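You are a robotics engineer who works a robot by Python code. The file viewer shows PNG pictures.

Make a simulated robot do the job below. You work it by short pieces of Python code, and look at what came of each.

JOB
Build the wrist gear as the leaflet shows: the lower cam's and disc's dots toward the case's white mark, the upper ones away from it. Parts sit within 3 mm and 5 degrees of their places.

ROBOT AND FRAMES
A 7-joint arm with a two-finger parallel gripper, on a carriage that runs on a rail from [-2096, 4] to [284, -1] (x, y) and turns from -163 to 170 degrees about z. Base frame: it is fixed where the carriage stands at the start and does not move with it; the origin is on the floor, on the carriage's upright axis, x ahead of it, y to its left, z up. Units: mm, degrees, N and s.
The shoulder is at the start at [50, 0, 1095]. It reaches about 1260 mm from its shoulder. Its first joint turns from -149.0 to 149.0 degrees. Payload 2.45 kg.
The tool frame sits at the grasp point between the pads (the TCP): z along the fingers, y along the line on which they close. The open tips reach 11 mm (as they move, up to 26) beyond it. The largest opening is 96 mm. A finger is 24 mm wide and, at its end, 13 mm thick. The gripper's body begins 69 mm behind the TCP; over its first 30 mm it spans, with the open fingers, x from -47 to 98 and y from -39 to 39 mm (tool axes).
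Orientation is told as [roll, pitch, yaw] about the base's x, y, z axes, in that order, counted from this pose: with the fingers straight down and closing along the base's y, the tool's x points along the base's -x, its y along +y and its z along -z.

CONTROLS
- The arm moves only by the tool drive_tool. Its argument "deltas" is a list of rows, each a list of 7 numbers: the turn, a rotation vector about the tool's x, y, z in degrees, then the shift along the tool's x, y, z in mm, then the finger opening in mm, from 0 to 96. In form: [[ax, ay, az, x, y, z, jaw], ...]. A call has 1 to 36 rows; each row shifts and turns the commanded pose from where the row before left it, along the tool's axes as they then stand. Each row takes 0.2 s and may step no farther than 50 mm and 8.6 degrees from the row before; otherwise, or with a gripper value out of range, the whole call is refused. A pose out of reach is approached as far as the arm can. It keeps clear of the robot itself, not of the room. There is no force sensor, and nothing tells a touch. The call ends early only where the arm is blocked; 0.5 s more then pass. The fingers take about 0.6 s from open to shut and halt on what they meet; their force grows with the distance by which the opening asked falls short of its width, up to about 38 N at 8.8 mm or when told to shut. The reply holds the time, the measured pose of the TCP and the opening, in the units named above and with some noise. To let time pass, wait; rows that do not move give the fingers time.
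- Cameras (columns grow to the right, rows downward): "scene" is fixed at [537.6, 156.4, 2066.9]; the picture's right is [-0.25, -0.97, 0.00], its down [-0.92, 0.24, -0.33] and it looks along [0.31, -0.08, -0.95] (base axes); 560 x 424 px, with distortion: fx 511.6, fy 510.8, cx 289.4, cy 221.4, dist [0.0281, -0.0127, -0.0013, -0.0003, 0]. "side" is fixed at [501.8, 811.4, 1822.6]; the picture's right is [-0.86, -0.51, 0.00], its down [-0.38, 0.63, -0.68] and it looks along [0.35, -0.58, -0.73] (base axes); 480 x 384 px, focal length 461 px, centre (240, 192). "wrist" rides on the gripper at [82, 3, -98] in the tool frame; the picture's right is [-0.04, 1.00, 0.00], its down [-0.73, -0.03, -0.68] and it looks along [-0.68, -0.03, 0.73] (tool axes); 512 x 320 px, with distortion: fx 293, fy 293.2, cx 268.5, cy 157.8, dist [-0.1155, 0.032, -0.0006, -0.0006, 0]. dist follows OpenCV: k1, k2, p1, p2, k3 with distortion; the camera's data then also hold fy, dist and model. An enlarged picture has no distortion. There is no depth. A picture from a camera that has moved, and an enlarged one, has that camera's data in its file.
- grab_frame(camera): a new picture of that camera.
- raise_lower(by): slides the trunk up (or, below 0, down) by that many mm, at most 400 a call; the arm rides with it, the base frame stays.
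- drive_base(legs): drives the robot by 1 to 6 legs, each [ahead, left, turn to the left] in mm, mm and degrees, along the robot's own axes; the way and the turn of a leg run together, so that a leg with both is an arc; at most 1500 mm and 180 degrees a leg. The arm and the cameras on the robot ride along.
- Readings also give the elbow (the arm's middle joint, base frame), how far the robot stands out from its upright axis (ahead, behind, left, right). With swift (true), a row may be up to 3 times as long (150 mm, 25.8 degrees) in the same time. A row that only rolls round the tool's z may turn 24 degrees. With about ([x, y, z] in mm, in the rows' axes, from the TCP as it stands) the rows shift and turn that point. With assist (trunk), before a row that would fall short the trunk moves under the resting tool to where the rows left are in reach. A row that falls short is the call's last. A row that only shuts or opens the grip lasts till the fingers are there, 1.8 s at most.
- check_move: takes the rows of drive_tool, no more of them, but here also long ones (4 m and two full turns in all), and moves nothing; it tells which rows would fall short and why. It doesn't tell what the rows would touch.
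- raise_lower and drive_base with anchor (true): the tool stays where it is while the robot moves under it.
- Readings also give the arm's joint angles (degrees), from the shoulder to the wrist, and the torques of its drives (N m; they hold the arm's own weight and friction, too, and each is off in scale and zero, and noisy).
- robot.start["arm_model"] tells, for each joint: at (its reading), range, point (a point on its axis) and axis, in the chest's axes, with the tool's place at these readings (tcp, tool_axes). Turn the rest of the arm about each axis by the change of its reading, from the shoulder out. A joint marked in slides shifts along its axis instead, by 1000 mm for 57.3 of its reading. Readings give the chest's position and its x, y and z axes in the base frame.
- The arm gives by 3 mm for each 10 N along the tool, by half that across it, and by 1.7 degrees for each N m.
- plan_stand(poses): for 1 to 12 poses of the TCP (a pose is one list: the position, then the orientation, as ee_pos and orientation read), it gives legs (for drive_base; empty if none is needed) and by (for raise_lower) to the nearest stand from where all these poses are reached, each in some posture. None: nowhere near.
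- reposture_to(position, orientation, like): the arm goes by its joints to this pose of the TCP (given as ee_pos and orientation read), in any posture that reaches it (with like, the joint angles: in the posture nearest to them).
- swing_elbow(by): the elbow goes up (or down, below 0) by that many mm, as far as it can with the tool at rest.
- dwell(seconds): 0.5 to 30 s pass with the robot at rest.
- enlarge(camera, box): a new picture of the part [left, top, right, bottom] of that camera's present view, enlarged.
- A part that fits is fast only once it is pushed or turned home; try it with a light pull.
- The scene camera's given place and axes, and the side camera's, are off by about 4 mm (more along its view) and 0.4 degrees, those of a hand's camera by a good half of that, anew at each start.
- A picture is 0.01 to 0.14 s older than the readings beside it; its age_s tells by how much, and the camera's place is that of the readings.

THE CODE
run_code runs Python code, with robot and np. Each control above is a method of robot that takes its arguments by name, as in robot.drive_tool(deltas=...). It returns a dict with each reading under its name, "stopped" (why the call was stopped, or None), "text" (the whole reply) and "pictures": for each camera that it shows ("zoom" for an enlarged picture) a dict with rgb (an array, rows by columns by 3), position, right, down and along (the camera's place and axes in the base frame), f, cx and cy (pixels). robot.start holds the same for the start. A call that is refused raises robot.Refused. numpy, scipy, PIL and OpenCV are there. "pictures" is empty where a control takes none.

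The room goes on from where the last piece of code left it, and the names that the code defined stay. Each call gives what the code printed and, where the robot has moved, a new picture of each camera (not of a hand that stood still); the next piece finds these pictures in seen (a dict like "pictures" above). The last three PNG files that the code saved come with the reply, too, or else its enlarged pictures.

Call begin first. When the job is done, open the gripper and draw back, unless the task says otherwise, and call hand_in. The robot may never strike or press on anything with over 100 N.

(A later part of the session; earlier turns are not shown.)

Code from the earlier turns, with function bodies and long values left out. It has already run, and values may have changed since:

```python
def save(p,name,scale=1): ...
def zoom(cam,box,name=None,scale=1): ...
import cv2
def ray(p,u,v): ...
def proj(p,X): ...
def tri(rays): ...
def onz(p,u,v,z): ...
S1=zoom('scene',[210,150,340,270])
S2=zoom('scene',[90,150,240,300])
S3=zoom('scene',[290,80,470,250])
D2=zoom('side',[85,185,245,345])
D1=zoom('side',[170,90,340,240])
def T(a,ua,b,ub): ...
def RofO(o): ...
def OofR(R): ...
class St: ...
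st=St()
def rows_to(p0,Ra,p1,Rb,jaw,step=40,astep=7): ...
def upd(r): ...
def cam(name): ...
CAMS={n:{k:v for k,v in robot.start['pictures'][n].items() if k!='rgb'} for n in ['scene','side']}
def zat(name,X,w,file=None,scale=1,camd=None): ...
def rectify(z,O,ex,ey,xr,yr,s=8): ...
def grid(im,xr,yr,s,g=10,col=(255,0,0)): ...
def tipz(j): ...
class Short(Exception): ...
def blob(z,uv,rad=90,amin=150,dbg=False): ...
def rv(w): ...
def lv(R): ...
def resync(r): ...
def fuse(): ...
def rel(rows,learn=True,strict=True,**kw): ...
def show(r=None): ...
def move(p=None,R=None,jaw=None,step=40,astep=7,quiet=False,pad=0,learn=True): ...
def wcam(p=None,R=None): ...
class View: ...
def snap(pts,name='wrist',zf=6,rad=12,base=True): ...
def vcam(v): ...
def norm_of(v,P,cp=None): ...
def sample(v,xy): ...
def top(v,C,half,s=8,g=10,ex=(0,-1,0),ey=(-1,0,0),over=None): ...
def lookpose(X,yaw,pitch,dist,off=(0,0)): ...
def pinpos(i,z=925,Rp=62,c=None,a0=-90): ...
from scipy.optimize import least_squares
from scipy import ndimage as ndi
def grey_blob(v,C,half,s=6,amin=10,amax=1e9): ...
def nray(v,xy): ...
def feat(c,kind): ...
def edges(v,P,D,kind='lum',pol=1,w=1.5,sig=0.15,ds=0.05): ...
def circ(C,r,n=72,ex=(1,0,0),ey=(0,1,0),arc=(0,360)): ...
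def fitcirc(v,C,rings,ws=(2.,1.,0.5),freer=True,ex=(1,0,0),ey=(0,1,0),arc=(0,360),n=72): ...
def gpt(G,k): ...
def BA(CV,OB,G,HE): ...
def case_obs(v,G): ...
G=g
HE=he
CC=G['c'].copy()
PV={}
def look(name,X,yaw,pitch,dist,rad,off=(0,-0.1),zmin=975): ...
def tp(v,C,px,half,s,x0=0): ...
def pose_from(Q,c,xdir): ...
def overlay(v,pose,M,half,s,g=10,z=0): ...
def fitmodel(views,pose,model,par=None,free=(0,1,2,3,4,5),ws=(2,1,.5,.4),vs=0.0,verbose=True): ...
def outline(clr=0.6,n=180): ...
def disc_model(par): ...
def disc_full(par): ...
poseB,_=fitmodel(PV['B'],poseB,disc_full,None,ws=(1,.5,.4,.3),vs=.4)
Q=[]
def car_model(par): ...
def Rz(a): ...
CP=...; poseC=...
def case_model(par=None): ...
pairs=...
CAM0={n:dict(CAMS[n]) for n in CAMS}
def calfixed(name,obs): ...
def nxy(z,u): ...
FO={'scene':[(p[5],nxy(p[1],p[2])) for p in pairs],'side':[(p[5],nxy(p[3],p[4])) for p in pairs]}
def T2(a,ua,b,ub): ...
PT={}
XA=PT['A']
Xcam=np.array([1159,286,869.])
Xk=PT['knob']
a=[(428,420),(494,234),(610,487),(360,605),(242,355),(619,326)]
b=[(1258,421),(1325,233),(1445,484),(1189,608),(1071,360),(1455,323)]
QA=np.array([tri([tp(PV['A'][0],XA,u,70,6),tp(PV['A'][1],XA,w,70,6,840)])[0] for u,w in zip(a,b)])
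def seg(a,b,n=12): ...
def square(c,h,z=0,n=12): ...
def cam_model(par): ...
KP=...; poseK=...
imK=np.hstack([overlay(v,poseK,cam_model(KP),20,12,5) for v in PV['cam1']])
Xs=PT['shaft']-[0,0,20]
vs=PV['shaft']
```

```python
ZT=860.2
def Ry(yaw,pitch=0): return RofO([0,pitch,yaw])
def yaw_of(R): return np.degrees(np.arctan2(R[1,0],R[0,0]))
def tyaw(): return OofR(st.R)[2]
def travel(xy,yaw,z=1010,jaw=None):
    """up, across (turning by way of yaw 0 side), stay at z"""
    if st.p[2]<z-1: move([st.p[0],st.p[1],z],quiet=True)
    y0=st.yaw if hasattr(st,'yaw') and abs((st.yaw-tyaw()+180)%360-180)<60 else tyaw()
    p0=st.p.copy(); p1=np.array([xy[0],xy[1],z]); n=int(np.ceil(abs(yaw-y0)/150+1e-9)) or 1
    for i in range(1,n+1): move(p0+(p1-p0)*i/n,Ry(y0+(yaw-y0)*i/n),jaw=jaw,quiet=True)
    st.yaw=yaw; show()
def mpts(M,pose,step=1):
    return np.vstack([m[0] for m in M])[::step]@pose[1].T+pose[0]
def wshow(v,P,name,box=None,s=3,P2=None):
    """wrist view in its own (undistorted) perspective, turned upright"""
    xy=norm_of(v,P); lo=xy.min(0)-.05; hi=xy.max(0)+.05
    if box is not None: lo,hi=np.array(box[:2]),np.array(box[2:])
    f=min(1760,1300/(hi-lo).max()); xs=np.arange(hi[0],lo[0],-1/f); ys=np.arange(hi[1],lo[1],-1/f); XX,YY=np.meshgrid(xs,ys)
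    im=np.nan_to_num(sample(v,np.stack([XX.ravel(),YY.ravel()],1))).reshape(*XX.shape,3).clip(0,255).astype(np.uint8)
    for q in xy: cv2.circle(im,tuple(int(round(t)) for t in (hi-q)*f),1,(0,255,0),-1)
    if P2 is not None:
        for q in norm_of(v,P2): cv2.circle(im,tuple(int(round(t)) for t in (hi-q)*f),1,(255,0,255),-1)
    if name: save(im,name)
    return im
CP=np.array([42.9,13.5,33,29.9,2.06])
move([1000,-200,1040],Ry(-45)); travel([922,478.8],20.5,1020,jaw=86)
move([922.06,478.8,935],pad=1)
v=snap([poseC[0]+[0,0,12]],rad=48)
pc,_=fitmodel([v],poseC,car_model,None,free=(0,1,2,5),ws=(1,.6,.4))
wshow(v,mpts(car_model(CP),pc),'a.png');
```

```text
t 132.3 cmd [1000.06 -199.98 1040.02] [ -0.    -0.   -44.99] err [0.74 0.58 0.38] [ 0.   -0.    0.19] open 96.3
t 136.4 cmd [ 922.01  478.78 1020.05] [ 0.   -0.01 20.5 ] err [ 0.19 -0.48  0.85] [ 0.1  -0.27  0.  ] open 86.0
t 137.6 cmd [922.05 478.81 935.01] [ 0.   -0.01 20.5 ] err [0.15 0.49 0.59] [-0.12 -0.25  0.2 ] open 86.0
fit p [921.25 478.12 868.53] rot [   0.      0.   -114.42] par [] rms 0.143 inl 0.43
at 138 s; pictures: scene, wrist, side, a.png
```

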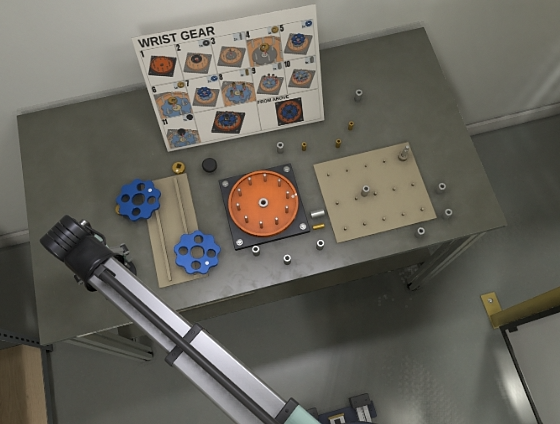

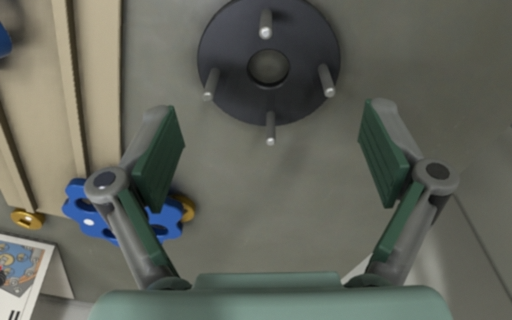

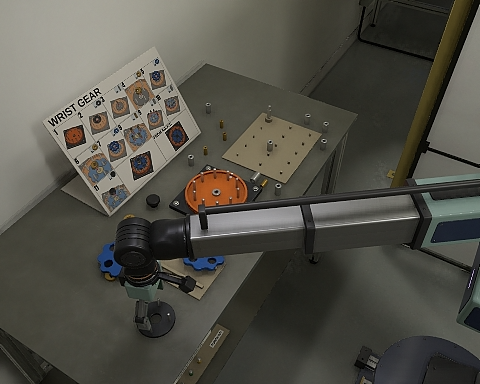

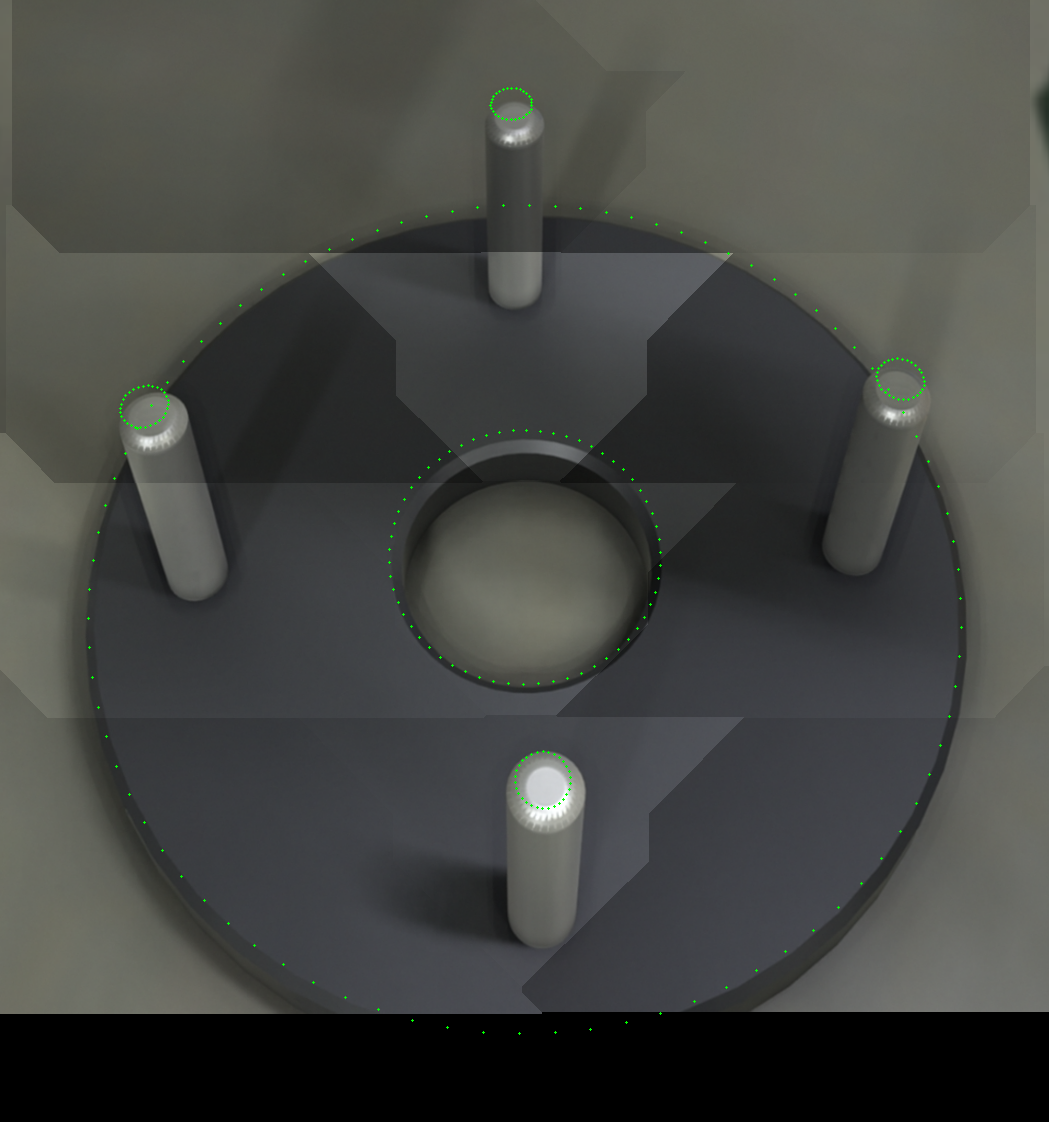

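```python
from scipy.ndimage import map_coordinates
def tile_uv(t,xy):
    x,y=xy[...,0],xy[...,1]
    if t.get('dist') is not None:
        k1,k2,p1,p2,k3=t['dist']; r2=x*x+y*y; s=1+k1*r2+k2*r2*r2+k3*r2**3
        x,y=x*s+2*p1*x*y+p2*(r2+2*x*x), y*s+p1*(r2+2*y*y)+2*p2*x*y
    return t['cx']+t['f']*x, t['cy']+t.get('fy',t['f'])*y
def prep(v):
    if getattr(v,'ready',False): return
    b=v.tiles[-1]; b['F']=b['rgb'].astype(np.float32)
    for t in v.tiles[:-1]:
        H,W=t['rgb'].shape[:2]; U,V=np.meshgrid(np.arange(4,W-4,6),np.arange(4,H-4,6)); xy=np.stack([(U-t['cx'])/t['f'],(V-t['cy'])/t['f']],-1)
        u,w=tile_uv(b,xy); F=t['rgb'].astype(np.float32); B=cv2.remap(b['F'],u.astype(np.float32),w.astype(np.float32),cv2.INTER_LINEAR,borderMode=cv2.BORDER_REPLICATE)
        t['F']=F*np.median((B.sum(-1)+3)/(F[V,U].sum(-1)+3))
    v.ready=True
def sample(v,xy):
    prep(v); grp=xy.ndim==3; xy=xy if grp else xy[:,None,:]
    out=np.full((*xy.shape[:2],3),np.nan,np.float32); S=[];UV=[]
    for t in v.tiles:
        u,w=tile_uv(t,xy); H,W=t['rgb'].shape[:2]; m=np.minimum(np.minimum(u,W-1-u),np.minimum(w,H-1-w)).min(1)
        S.append(np.where(m>0.5,(t is not v.tiles[-1])*1000+m,-2)); UV.append((u,w))
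    S=np.array(S); bi=S.argmax(0); ok=S.max(0)>0
    for i,t in enumerate(v.tiles):
        k=(bi==i)&ok
        if k.any():
            for ch in range(3): out[k,:,ch]=map_coordinates(t['F'][:,:,ch],[UV[i][1][k],UV[i][0][k]],order=1)
    return out if grp else out[:,0]
def profiles(v,P,D,kind,pol,w,sig=0.15,ds=0.05):
    t=np.arange(-w,w+1e-6,ds); Q=P[:,None,:]+t[None,:,None]*D[:,None,:]
    c=sample(v,norm_of(v,Q.reshape(-1,3)).reshape(len(P),len(t),2)); bad=np.isnan(c).any((1,2)); c=np.nan_to_num(c)
    if kind=='col': g=np.linalg.norm(ndi.gaussian_filter1d(np.log(c+8),sig/ds,axis=1,order=1,mode='nearest'),axis=2)/ds
    else:
        g=-ndi.gaussian_filter1d(feat(c,kind),sig/ds,axis=1,order=1,mode='nearest')/ds; g=np.abs(g) if pol==0 else g*pol
    g[bad]=0
    return t,g,bad
def edges(v,P,D,kind='lum',pol=1,w=1.5,sig=0.15,ds=0.05):
    t,g,bad=profiles(v,P,D,kind,pol,w,sig,ds)
    i=g[:,1:-1].argmax(1)+1; k=np.arange(len(P)); a,b,cc=g[k,i-1],g[k,i],g[k,i+1]
    off=np.clip(0.5*(a-cc)/(a-2*b+cc-1e-9),-1,1); ok=(~bad)&(i>1)&(i<len(t)-2)&(b>0.03)
    return (P+(t[i]+off*ds)[:,None]*D),b,ok
def coarse(v,pose,M,w=2.5,yaws=(0,)):
    """grid search of a shift in the model's plane"""
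    best=None; a=np.arange(-w,w+.01,.15); DX,DY=[q.ravel() for q in np.meshgrid(a,a)]
    for dy in yaws:
        R=pose[1]@Rz(dy); sc=np.zeros(len(DX))
        for P,D,kind,pol in M:
            t,g,bad=profiles(v,P@R.T+pose[0],D@R.T,kind,pol,w*1.45,0.25,0.1); g=np.tanh(g/0.5)
            i=np.clip(np.round((D[:,:1]*DX+D[:,1:2]*DY-t[0])/0.1).astype(int),0,len(t)-1); sc+=np.take_along_axis(g,i,1).sum(0)
        k=sc.argmax()
        if best is None or sc[k]>best[0]: best=(sc[k],pose[0]+R@np.array([DX[k],DY[k],0]),R)
    return best[1],best[2]
_snap=snap
def snap(pts,name='wrist',zf=6,rad=12):
    v=_snap(pts,name,zf,rad)
    if name=='wrist': v.R=rv(0.75*lv(v.mR@v.R.T))@v.R
    return v
def find(v,pose,model,free=(0,1,2,5),w=2.5,yaws=(0,),ws=(.6,.45,.35),verbose=True):
    p=coarse(v,pose,model([]),w,yaws); return fitmodel([v],p,model,None,free=free,ws=ws,verbose=verbose)[0]
def car_model(par):
    ro,ri,Rh,hp,rp=par if len(par) else CP
    M=[(*circ([0,0,0],ri,60),'lum',-1),(*circ([0,0,0],ro,90),'lum',0)]
    for a in np.radians([45,135,225,315]): M.append((*circ([Rh*np.cos(a),Rh*np.sin(a),hp],rp,20),'lum',0))
    return M
CP=np.array([43,13.5,33,30,1.5])
v=snap([poseC[0]+[0,0,12]],rad=48)
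pc=find(v,poseC,car_model)
wshow(v,mpts(car_model(CP),pc),'a.png');
```

```text
fit p [920.16 477.4  868.53] rot [   0.      0.   -114.18] par [] rms 0.114 inl 0.64
at 138 s; pictures: a.png
```

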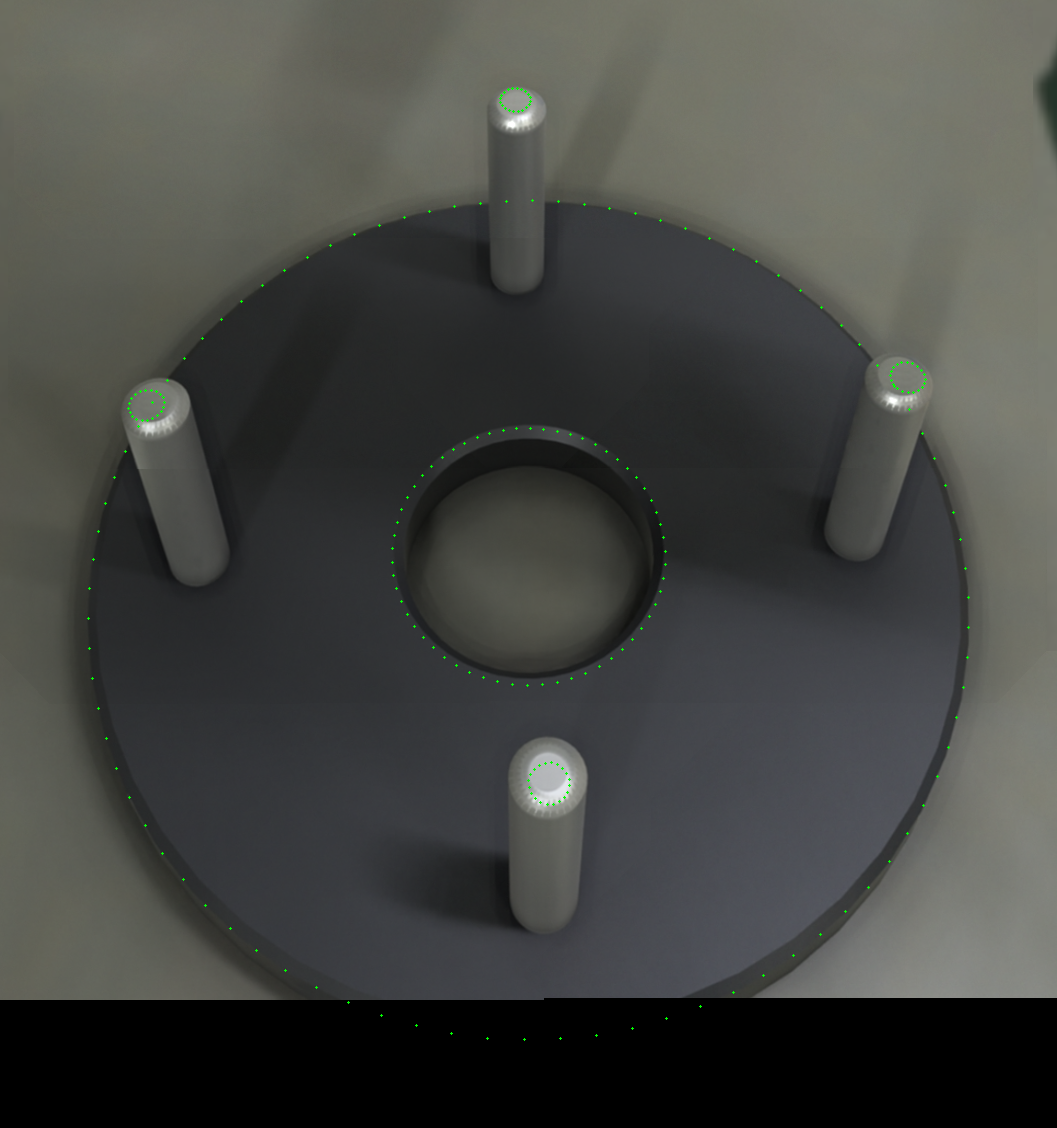

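```python
def coarse(v,pose,M,w=2.5,yaws=(0,),dzs=(0,)):
    best=None; a=np.arange(-w,w+.01,.15); DX,DY=[q.ravel() for q in np.meshgrid(a,a)]; o,_=vcam(v)
    for dz in dzs:
      p0=pose[0]+(o-pose[0])*dz/((o-pose[0])@pose[1][:,2])
      for dy in yaws:
        R=pose[1]@Rz(dy); sc=np.zeros(len(DX))
        for P,D,kind,pol in M:
            t,g,bad=profiles(v,P@R.T+p0,D@R.T,kind,pol,w*1.45,0.15,0.1); g=np.tanh(g/0.5)
            i=np.clip(np.round((D[:,:1]*DX+D[:,1:2]*DY-t[0])/0.1).astype(int),0,len(t)-1); sc+=np.take_along_axis(g,i,1).sum(0)
        k=sc.argmax()
        if best is None or sc[k]>best[0]: best=(sc[k],p0+R@np.array([DX[k],DY[k],0]),R)
    return best[1],best[2]
def find(v,pose,model,free=(0,1,2,5),w=2.5,yaws=(0,),dzs=(-3,-2,-1,0,1,2,3),ws=(.5,.4,.3),verbose=True):
    p=coarse(v,pose,model([]),w,yaws,dzs if 2 in free else (0,)); return fitmodel([v],p,model,None,free=free,ws=ws,verbose=verbose)[0]
def car_model(par):
    ro,ri,Rh,hp,rp=par if len(par) else CP
    M=[(*circ([0,0,0],ri,60),'lum',0),(*circ([0,0,-1],ri-1,60),'lum',0),(*circ([0,0,0],ro,90),'lum',0),(*circ([0,0,-1],ro+1,90),'lum',0)]
    for a in np.radians([45,135,225,315]): M.append((*circ([Rh*np.cos(a),Rh*np.sin(a),hp-1.5],3,24),'lum',0))
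    return M
pc=find(v,poseC,car_model)
pc,par=fitmodel([v],pc,car_model,CP,free=(0,1,5),ws=(.4,.3))
wshow(v,mpts(car_model(par),pc),'a.png');
print(v.p,v.mp,v.rep-(v.p+v.R@HE['p']))
for vv in PV['car']: find(vv,poseC,car_model); print(vv.mp-vv.p, lv(vv.mR@vv.R.T))
```

```text
fit p [921.86 477.95 866.02] rot [   0.      0.   -114.33] par [] rms 0.110 inl 0.91 
fit p [921.78 477.93 866.02] rot [   0.      0.   -114.33] par [42.94 13.57 32.99 30.43  1.5 ] rms 0.074 inl 0.90 
[922.05 478.81 935.01] [922.2 479.3 935.6] [-0.79  0.55  1.62]
fit p [922.81 479.25 867.25] rot [   0.      0.   -114.41] par [] rms 0.102 inl 0.98 
[ 0.76 -1.74  0.76] [-0.08 -0.11  0.29]
fit p [922.24 478.58 866.49] rot [   0.      0.   -114.48] par [] rms 0.089 inl 0.99 
[-1.09 -1.25 -0.18] [ 0.   -0.31  0.31]
at 138 s; pictures: a.png
```

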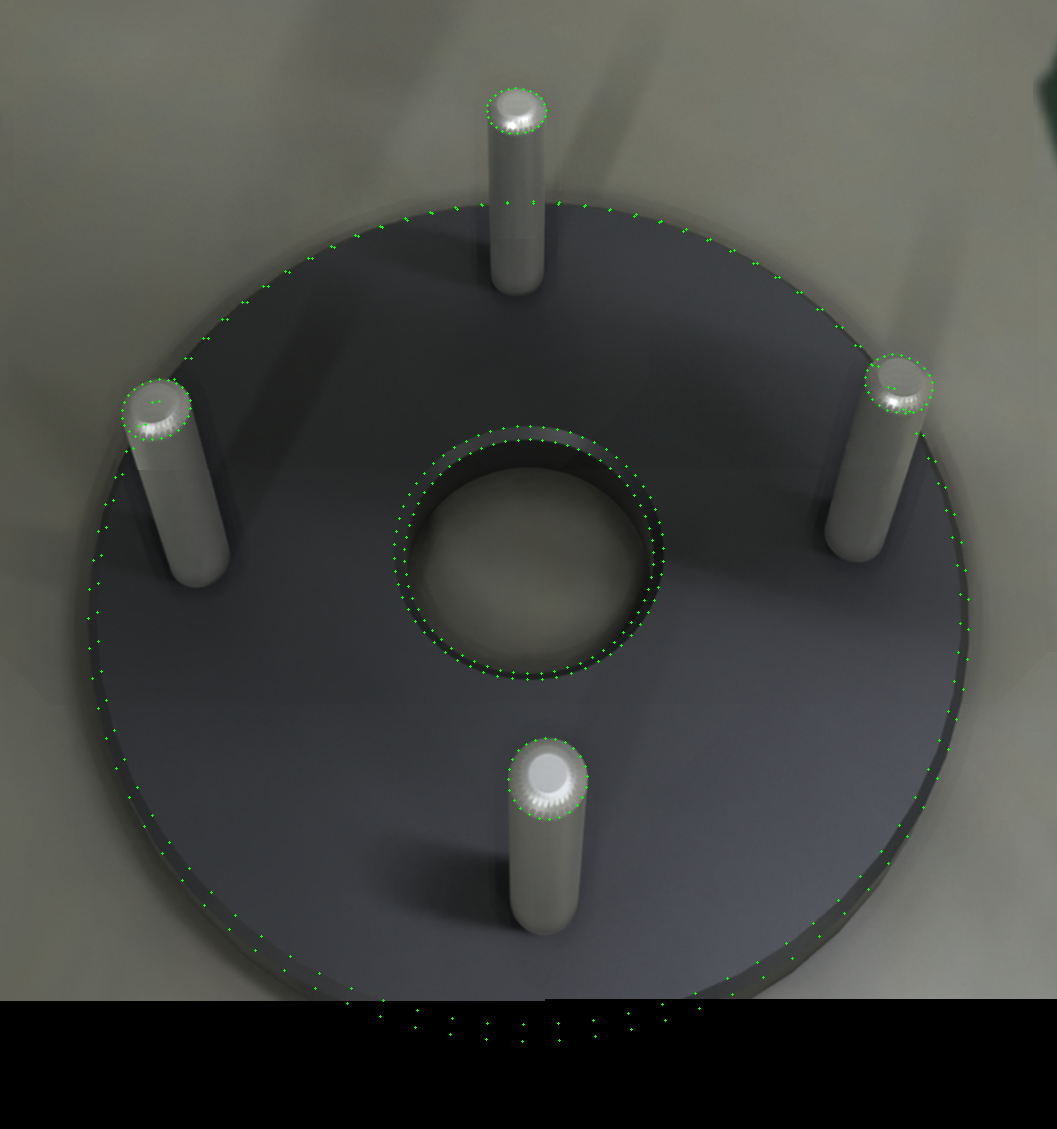

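```python
CP=np.array([43,13.55,33,30.45,1.5])
def grip(j,n=3):
    r=rel([[0,0,0,0,0,0,j]]*n); print('grip',j,'->',r['opening']); return r['opening']
def close_to(j0,j1,stepj=4):
    n=max(1,int(abs(j1-j0)/stepj)); rel([[0,0,0,0,0,0,j] for j in np.linspace(j0,j1,n+1)[1:]]+[[0,0,0,0,0,0,j1]]*3); print('grip',j1,'->',st.last['opening']); return st.last['opening']
def inhand(v,pose): return v.R.T@(pose[0]-v.p), v.R.T@pose[1]
def world(H,v=None):
    p,R=(st.p,st.R) if v is None else (v.p,v.R); return p+R@H[0],R@H[1]
move([921.8,477.9,898],Ry(20.7),step=15,pad=1)
close_to(86,62)
v=snap([pc[0]+[0,0,12]],rad=48); pc2=find(v,pc,car_model,dzs=(-1,0,1)); print(inhand(v,pc2)[0])
H=inhand(v,pc2)
move(st.p+[0,0,30],step=10,pad=1)
v=snap([world(H)[0]+[0,0,12]],rad=48); pc3=find(v,world(H,v),car_model,free=range(6),dzs=(-1,0,1)); H=inhand(v,pc3); print(H[0])
wshow(v,mpts(car_model(CP),pc3),'a.png');
```

```text
t 138.7 cmd [921.84 477.89 898.01] [-0.   -0.01 20.7 ] err [ 0.76 -0.49  0.49] [-0.02 -0.22  0.  ] open 86.0
grip 62 -> 71.7
fit p [921.75 477.8  866.17] rot [   0.      0.   -114.26] par [] rms 0.084 inl 0.93 
[ 0.06 -0.07 31.86]
t 142.2 cmd [921.89 477.89 928.09] [ 0.01  0.   20.69] err [0.41 0.21 1.11] [0.02 0.22 0.01] open 71.7
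fit p [921.77 477.81 896.23] rot [   0.01   -0.01 -114.24] par [] rms 0.075 inl 0.95 
[ 0.05 -0.08 31.86]
at 142 s; pictures: scene, wrist, side, a.png
```

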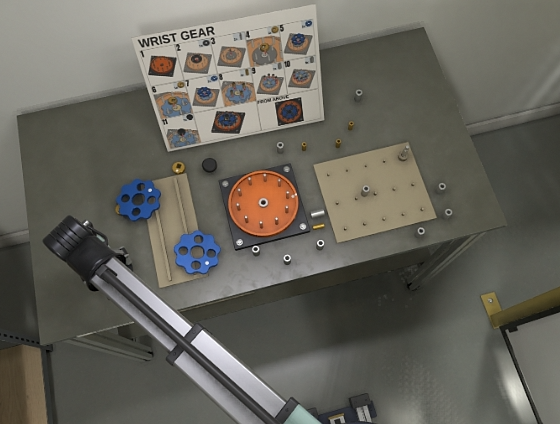

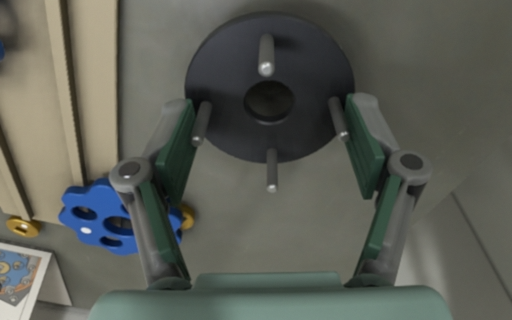

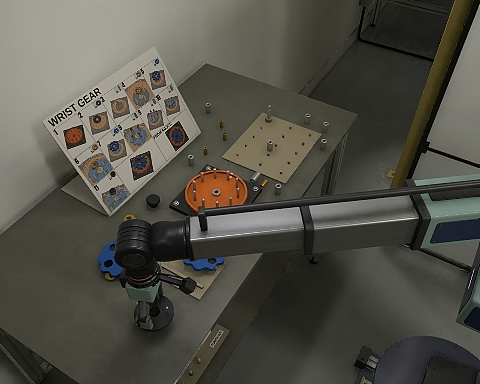

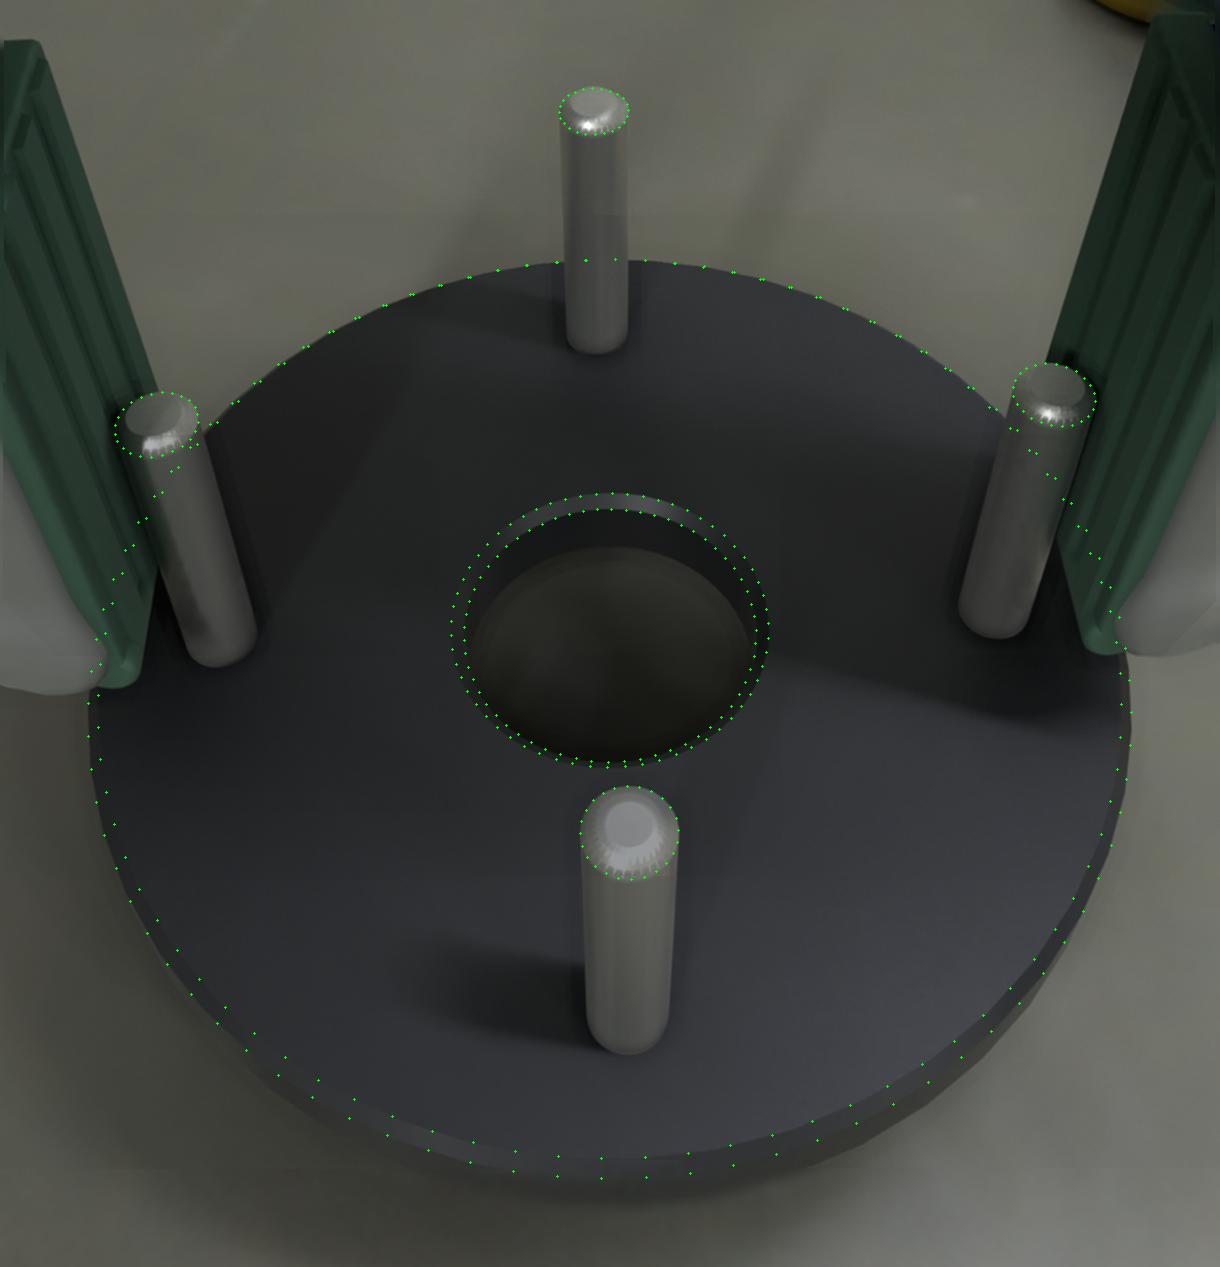

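```python
CASE=(G['c'].copy(),np.eye(3)); MARK=G['a0']
def pins_model(which=range(10)):
    def m(par=None):
        return [(*circ(pinpos(i,G['zp'],G['Rp'],G['c'],G['a0'])-G['c'],4,30),'grey',1) for i in which]
    return m
def seecase(extra=None,which=range(10),rad=7,verbose=True,more=[]):
    pts=[pinpos(i,G['zp'],G['Rp'],G['c'],G['a0']) for i in which]
    v=snap(pts+list(more),rad=rad)
    if extra is not None:
        v2=snap([extra[0]],rad=extra[1]); v.tiles=v.tiles[:-1]+v2.tiles
    pc=find(v,CASE,pins_model(which),dzs=(-1.5,0,1.5),w=2,ws=(.8,.5,.35),verbose=verbose)
    return v,pc
def toolfor(pose,H):
    R=pose[1]@H[1].T; return pose[0]-R@H[0],R
tgt=(CC+[0,0,-2],Rz(MARK))
p,R=toolfor(tgt,H); print(p,OofR(R))
travel(p[:2],OofR(R)[2],1010)
move(p+[0,0,40],pad=1)
v,pc=seecase(); wshow(v,mpts(pins_model()(),pc),'a.png',P2=mpts(car_model(CP),world(H,v)));
```

```text
[1003.7    98.4   921.33] [ 0.09  0.15 44.76]
t 146.0 cmd [1003.7    98.46 1010.03] [ 0.    0.01 44.76] err [-0.1   2.14  1.27] [-0.14  0.42 -0.06] open 71.7
t 147.0 cmd [1003.69   98.41  961.36] [ 0.01  0.02 44.76] err [0.11 0.59 1.04] [-0.13  0.27 -0.16] open 71.7
fit p [1003.13   98.07  891.07] rot [0.   0.   0.01] par [] rms 0.074 inl 0.62
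at 147 s; pictures: scene, wrist, side, a.png
```

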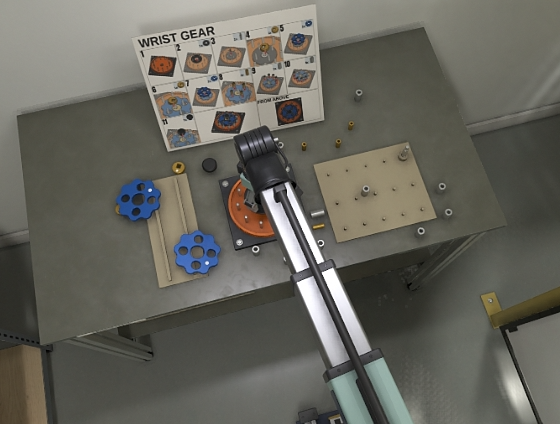

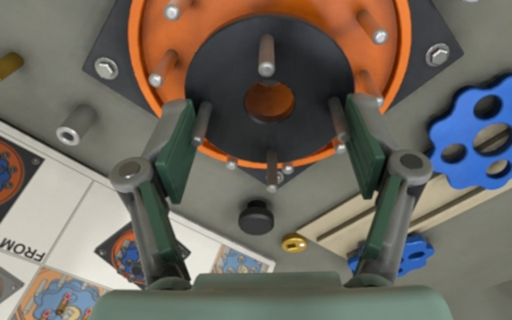

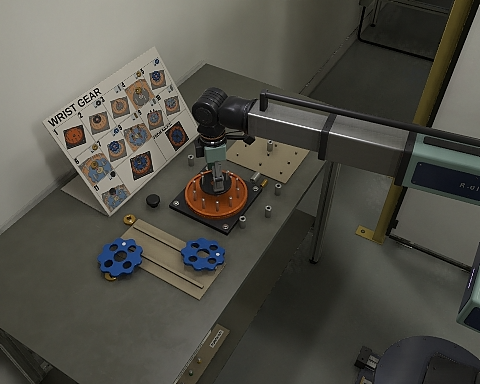

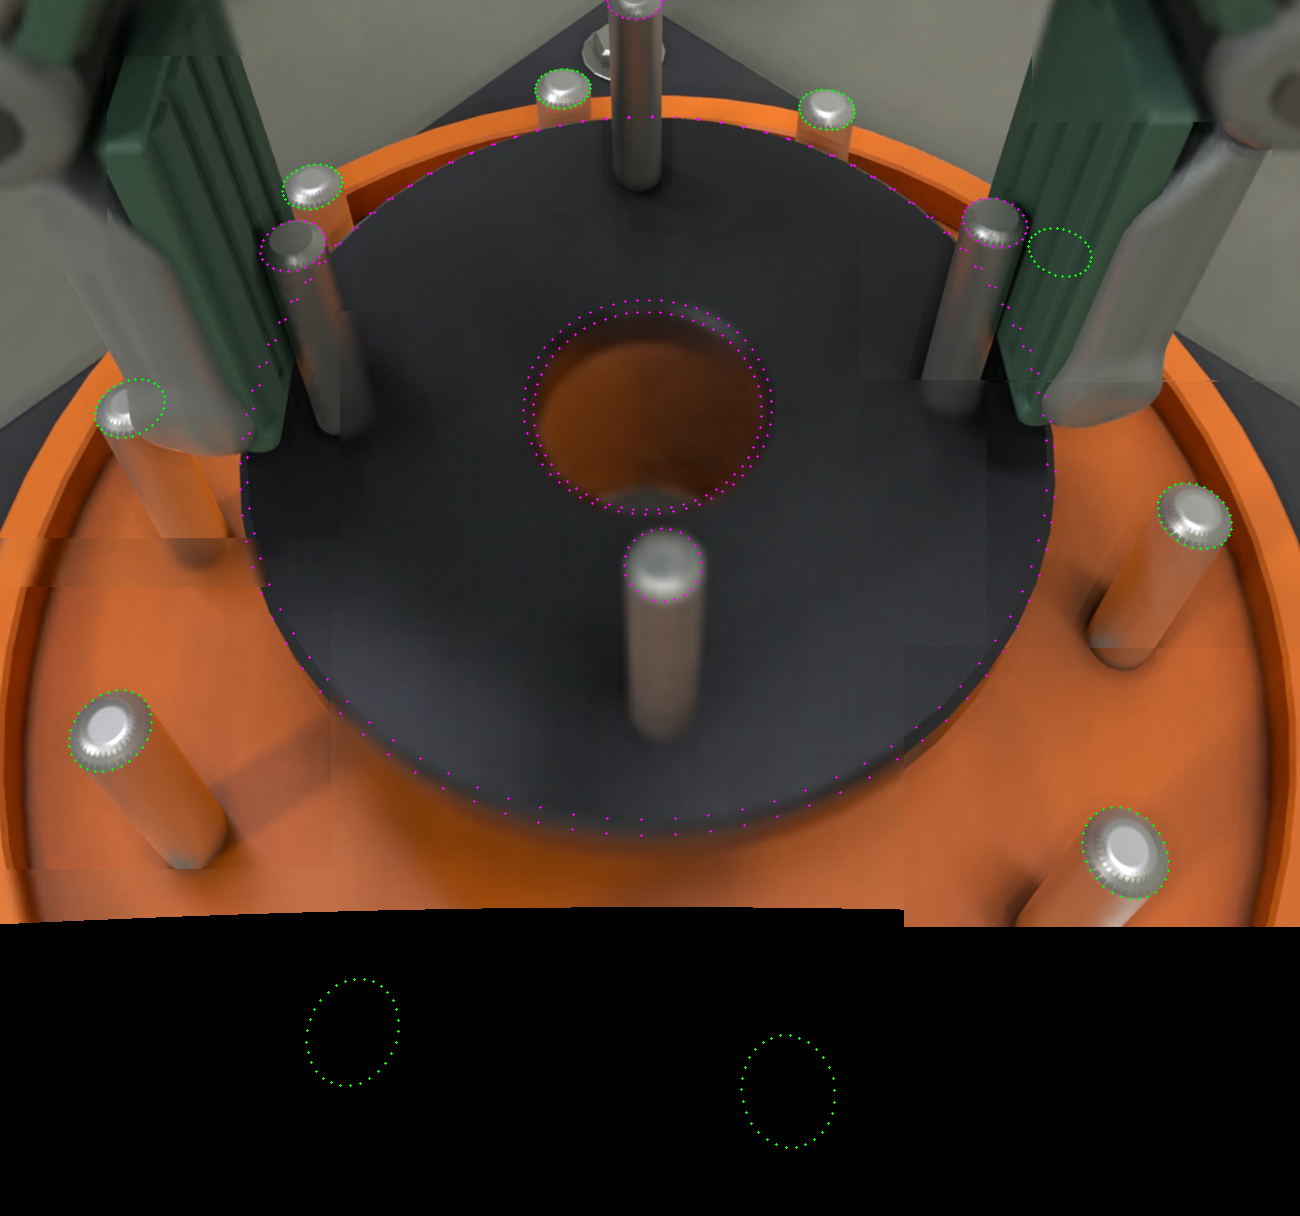

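```python
def wrap(a,m=360): return (a+m/2)%m-m/2
def err_to(v,pc,H,off,yaw,sym=360):
    w=world(H,v); t=pc[0]+pc[1]@np.array(off,float)
    return t-w[0], (wrap(yaw_of(pc[1])+yaw-yaw_of(w[1]),sym) if yaw is not None else 0.), w
def nudge(d,dyaw=0,about=None,dz=0,step=15,pad=1,learn=True,quiet=True):
    a=st.p if about is None else about
    p=a+Rz(dyaw)@(st.p-a)+np.array([d[0],d[1],dz]); return move(p,Rz(dyaw)@st.R,step=step,pad=pad,learn=learn,quiet=quiet)
def servo(H,off,yaw,hgt,sym=360,which=range(10),step=15,look=True,vp=None):
    """look, then correct sideways and go to hgt above the seat"""
    v,pc=vp or seecase(which=which,verbose=False); e,dy,w=err_to(v,pc,H,off,yaw,sym)
    print('err',e,'yaw %.2f'%dy,'q %.2f'%fitmodel.q)
    if hgt is not None:
        if np.hypot(*e[:2])>0.12 or abs(dy)>.25: nudge(e,dy if abs(dy)>.25 else 0,about=world(H)[0])
        nudge([0,0],dz=e[2]+hgt,step=step,learn=hgt>1)
    return v,pc,e
servo(H,[0,0,-2],MARK,11,90,vp=(v,pc))
servo(H,[0,0,-2],MARK,10,90)
servo(H,[0,0,-2],MARK,3,90,step=3)
v,pc,e=servo(H,[0,0,-2],MARK,None,90); show()
v=snap([CC],rad=50); pc3=find(v,world(H,v),car_model,free=range(6),dzs=(-1,0,1)); print(inhand(v,pc3)[0])
wshow(v,mpts(car_model(CP),pc3),'a.png');
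```

```text
err [ -0.46  -0.19 -40.42] yaw 0.13 q 0.62
err [ -0.22  -0.6  -12.3 ] yaw 0.11 q 0.67
err [-0.42  0.38 -9.7 ] yaw 0.11 q 0.69
err [-0.1   0.02 -3.43] yaw 0.11 q 0.72
t 151.2 cmd [1002.75   98.08  923.13] [ 0.01  0.04 44.75] err [1.75 0.82 1.87] [-0.12  0.24 -0.15] open 71.7
fit p [1002.67   97.95  891.23] rot [ -0.16  -0.05 -90.35] par [] rms 0.093 inl 0.93 
[ 0.02 -0.08 31.9 ]
at 151 s; pictures: scene, wrist, side, a.png
```

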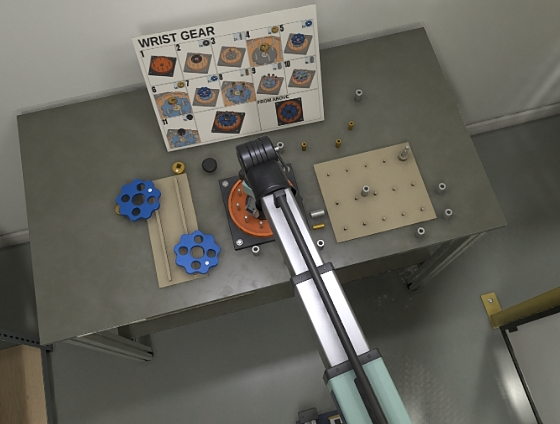

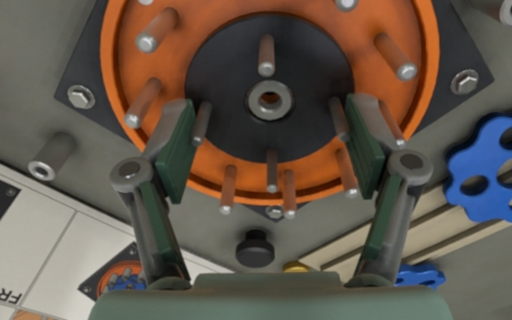

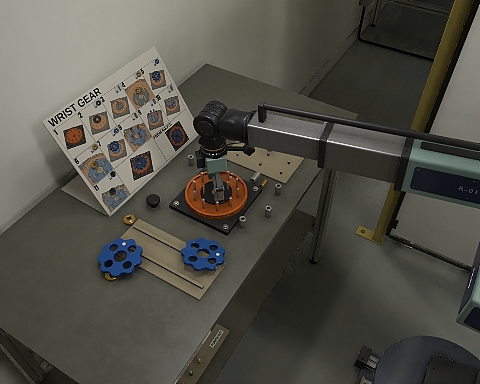

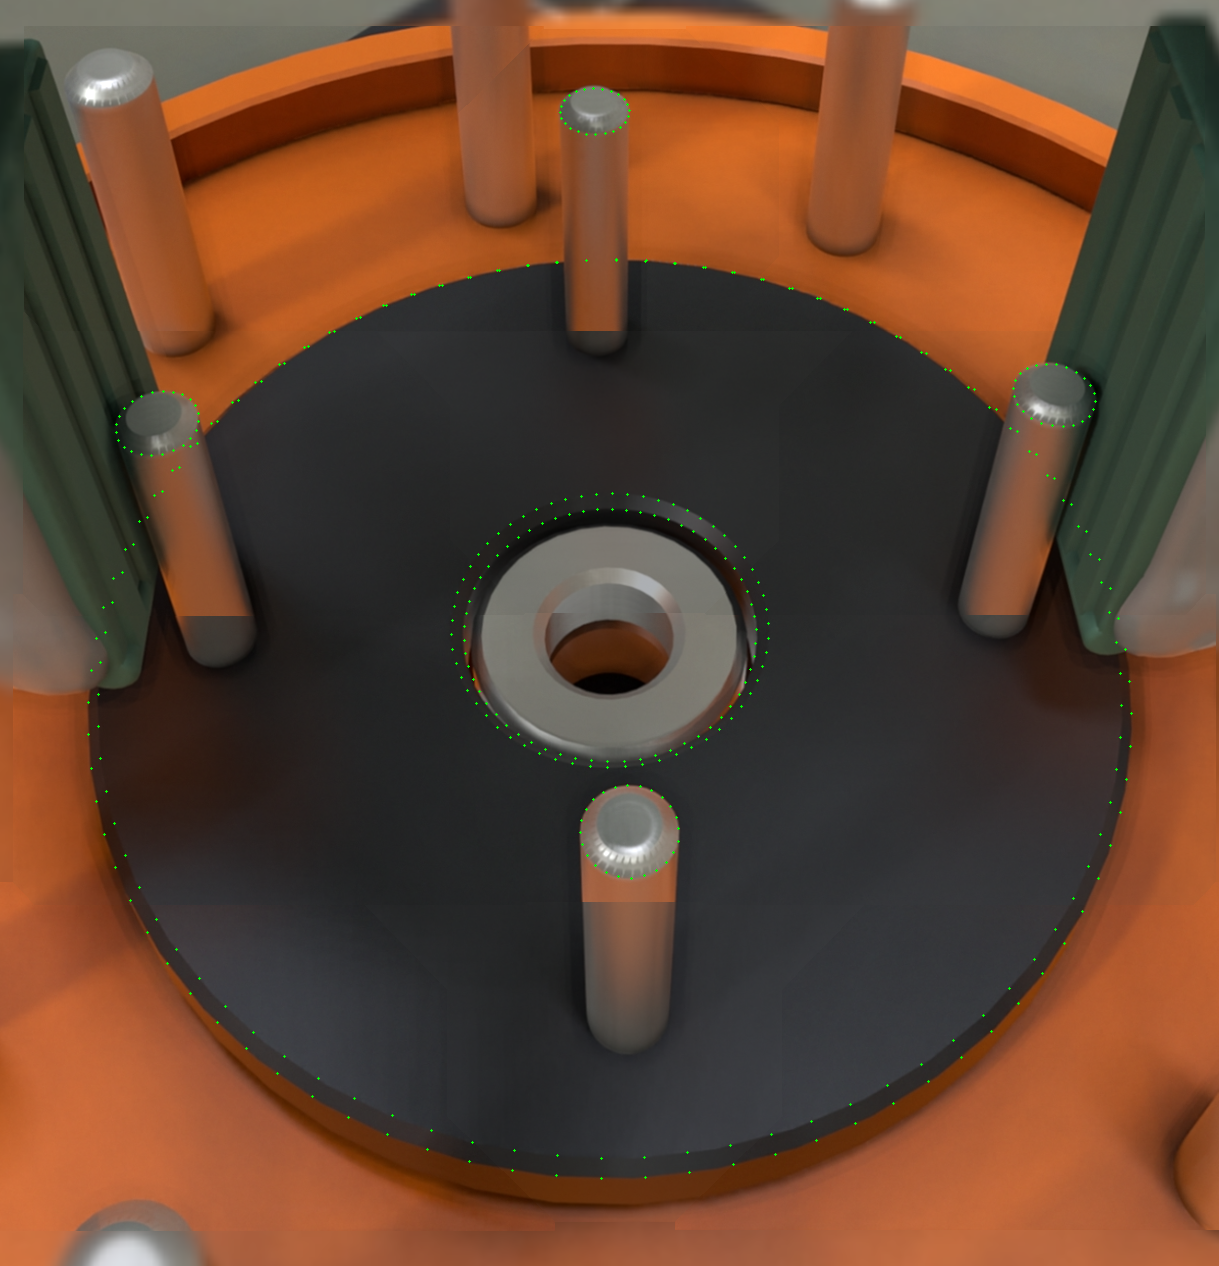

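```python
for i in range(3):
    nudge([0,0],dz=-1.7,learn=False); v,pc,e=servo(H,[0,0,-2],MARK,None,90); show()
```

```text
err [ 0.16 -0.13 -1.65] yaw 0.11 q 0.68
t 151.7 cmd [1002.75   98.08  921.43] [ 0.01  0.04 44.75] err [2.15 0.32 0.67] [-0.12  0.24 -0.15] open 71.7
err [ 0.45 -0.24 -1.63] yaw 0.11 q 0.67
t 152.2 cmd [1002.75   98.08  919.73] [ 0.01  0.04 44.75] err [1.85 0.42 2.37] [-0.12  0.24 -0.15] open 71.7
err [ 0.06 -1.35  2.95] yaw 0.09 q 0.29
t 152.7 cmd [1002.75   98.08  918.03] [ 0.01  0.04 44.75] err [1.85 0.42 4.07] [-0.05  0.17 -0.15] open 71.7
at 153 s; pictures: scene, wrist, side, 603_zoom.png, 604_zoom.png, 605_zoom.png
```

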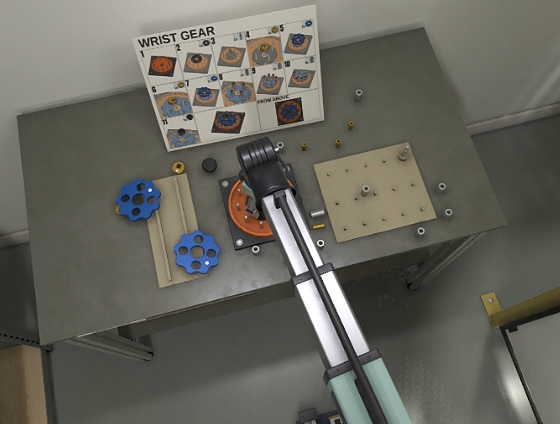

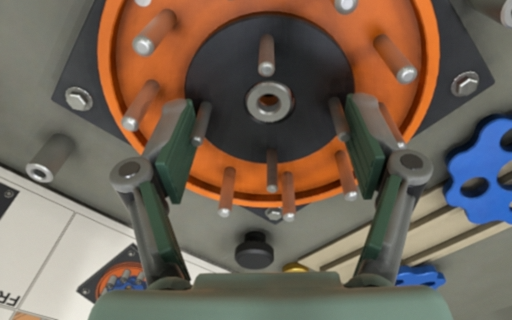

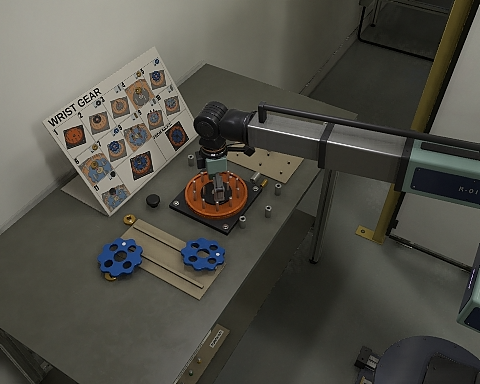

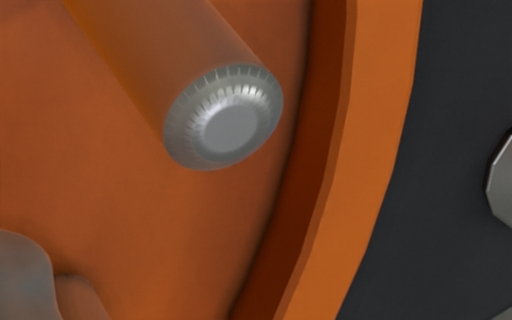

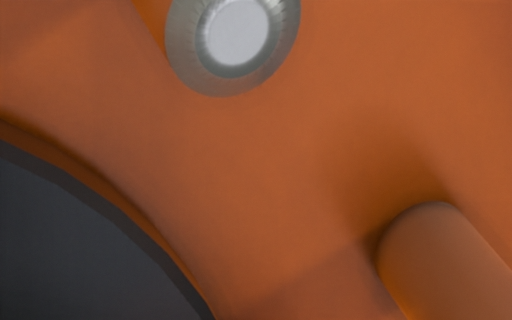

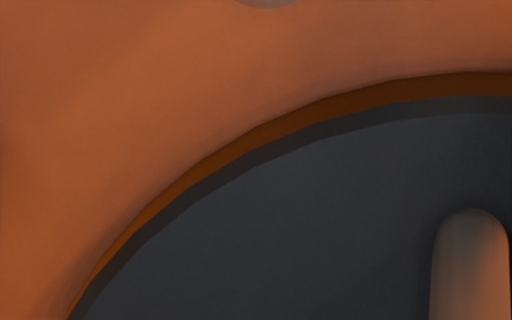

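```python
nudge([0,0],dz=3,learn=False)
close_to(70,79,3)
move(st.p+[0,0,45],step=10); move(st.p+[0,0,10],jaw=96,pad=2)
v,pc=seecase(extra=(CC,48)); pc3=find(v,(pc[0]+[0,0,-.4],Rz(MARK)),car_model,free=range(6),dzs=(-1,0,1)); print('carrier rel. case',pc3[0]-pc[0])
P2=np.vstack([circ([0,0,z],44,120)[0] for z in (-6.5,)])+pc3[0]
wshow(v,mpts(car_model(CP),pc3),'a.png',P2=P2);
vf=snap([CC],'side',rad=60); save(top(vf,CC,60,8,0,ex=(-.86,-.51,0),ey=(0,0,-1)),'b.png')
```

```text
grip 79 -> 79.1
t 156.1 cmd [1002.78   98.1   966.08] [ 0.02  0.05 44.76] err [0.42 0.4  0.12] [-0.04  0.3   0.24] open 79.1
t 156.8 cmd [1002.78   98.13  976.1 ] [ 0.02  0.06 44.76] err [-0.28  1.57  1.1 ] [-0.04  0.3   0.24] open 96.1
fit p [1003.7    97.74  890.76] rot [ 0.    0.   -0.07] par [] rms 0.058 inl 0.72 
fit p [1003.16   98.03  890.39] rot [ -0.08   0.08 -90.05] par [] rms 0.081 inl 0.88 
carrier rel. case [-0.54  0.29 -0.36]
at 157 s; pictures: scene, wrist, side, a.png, b.png
```

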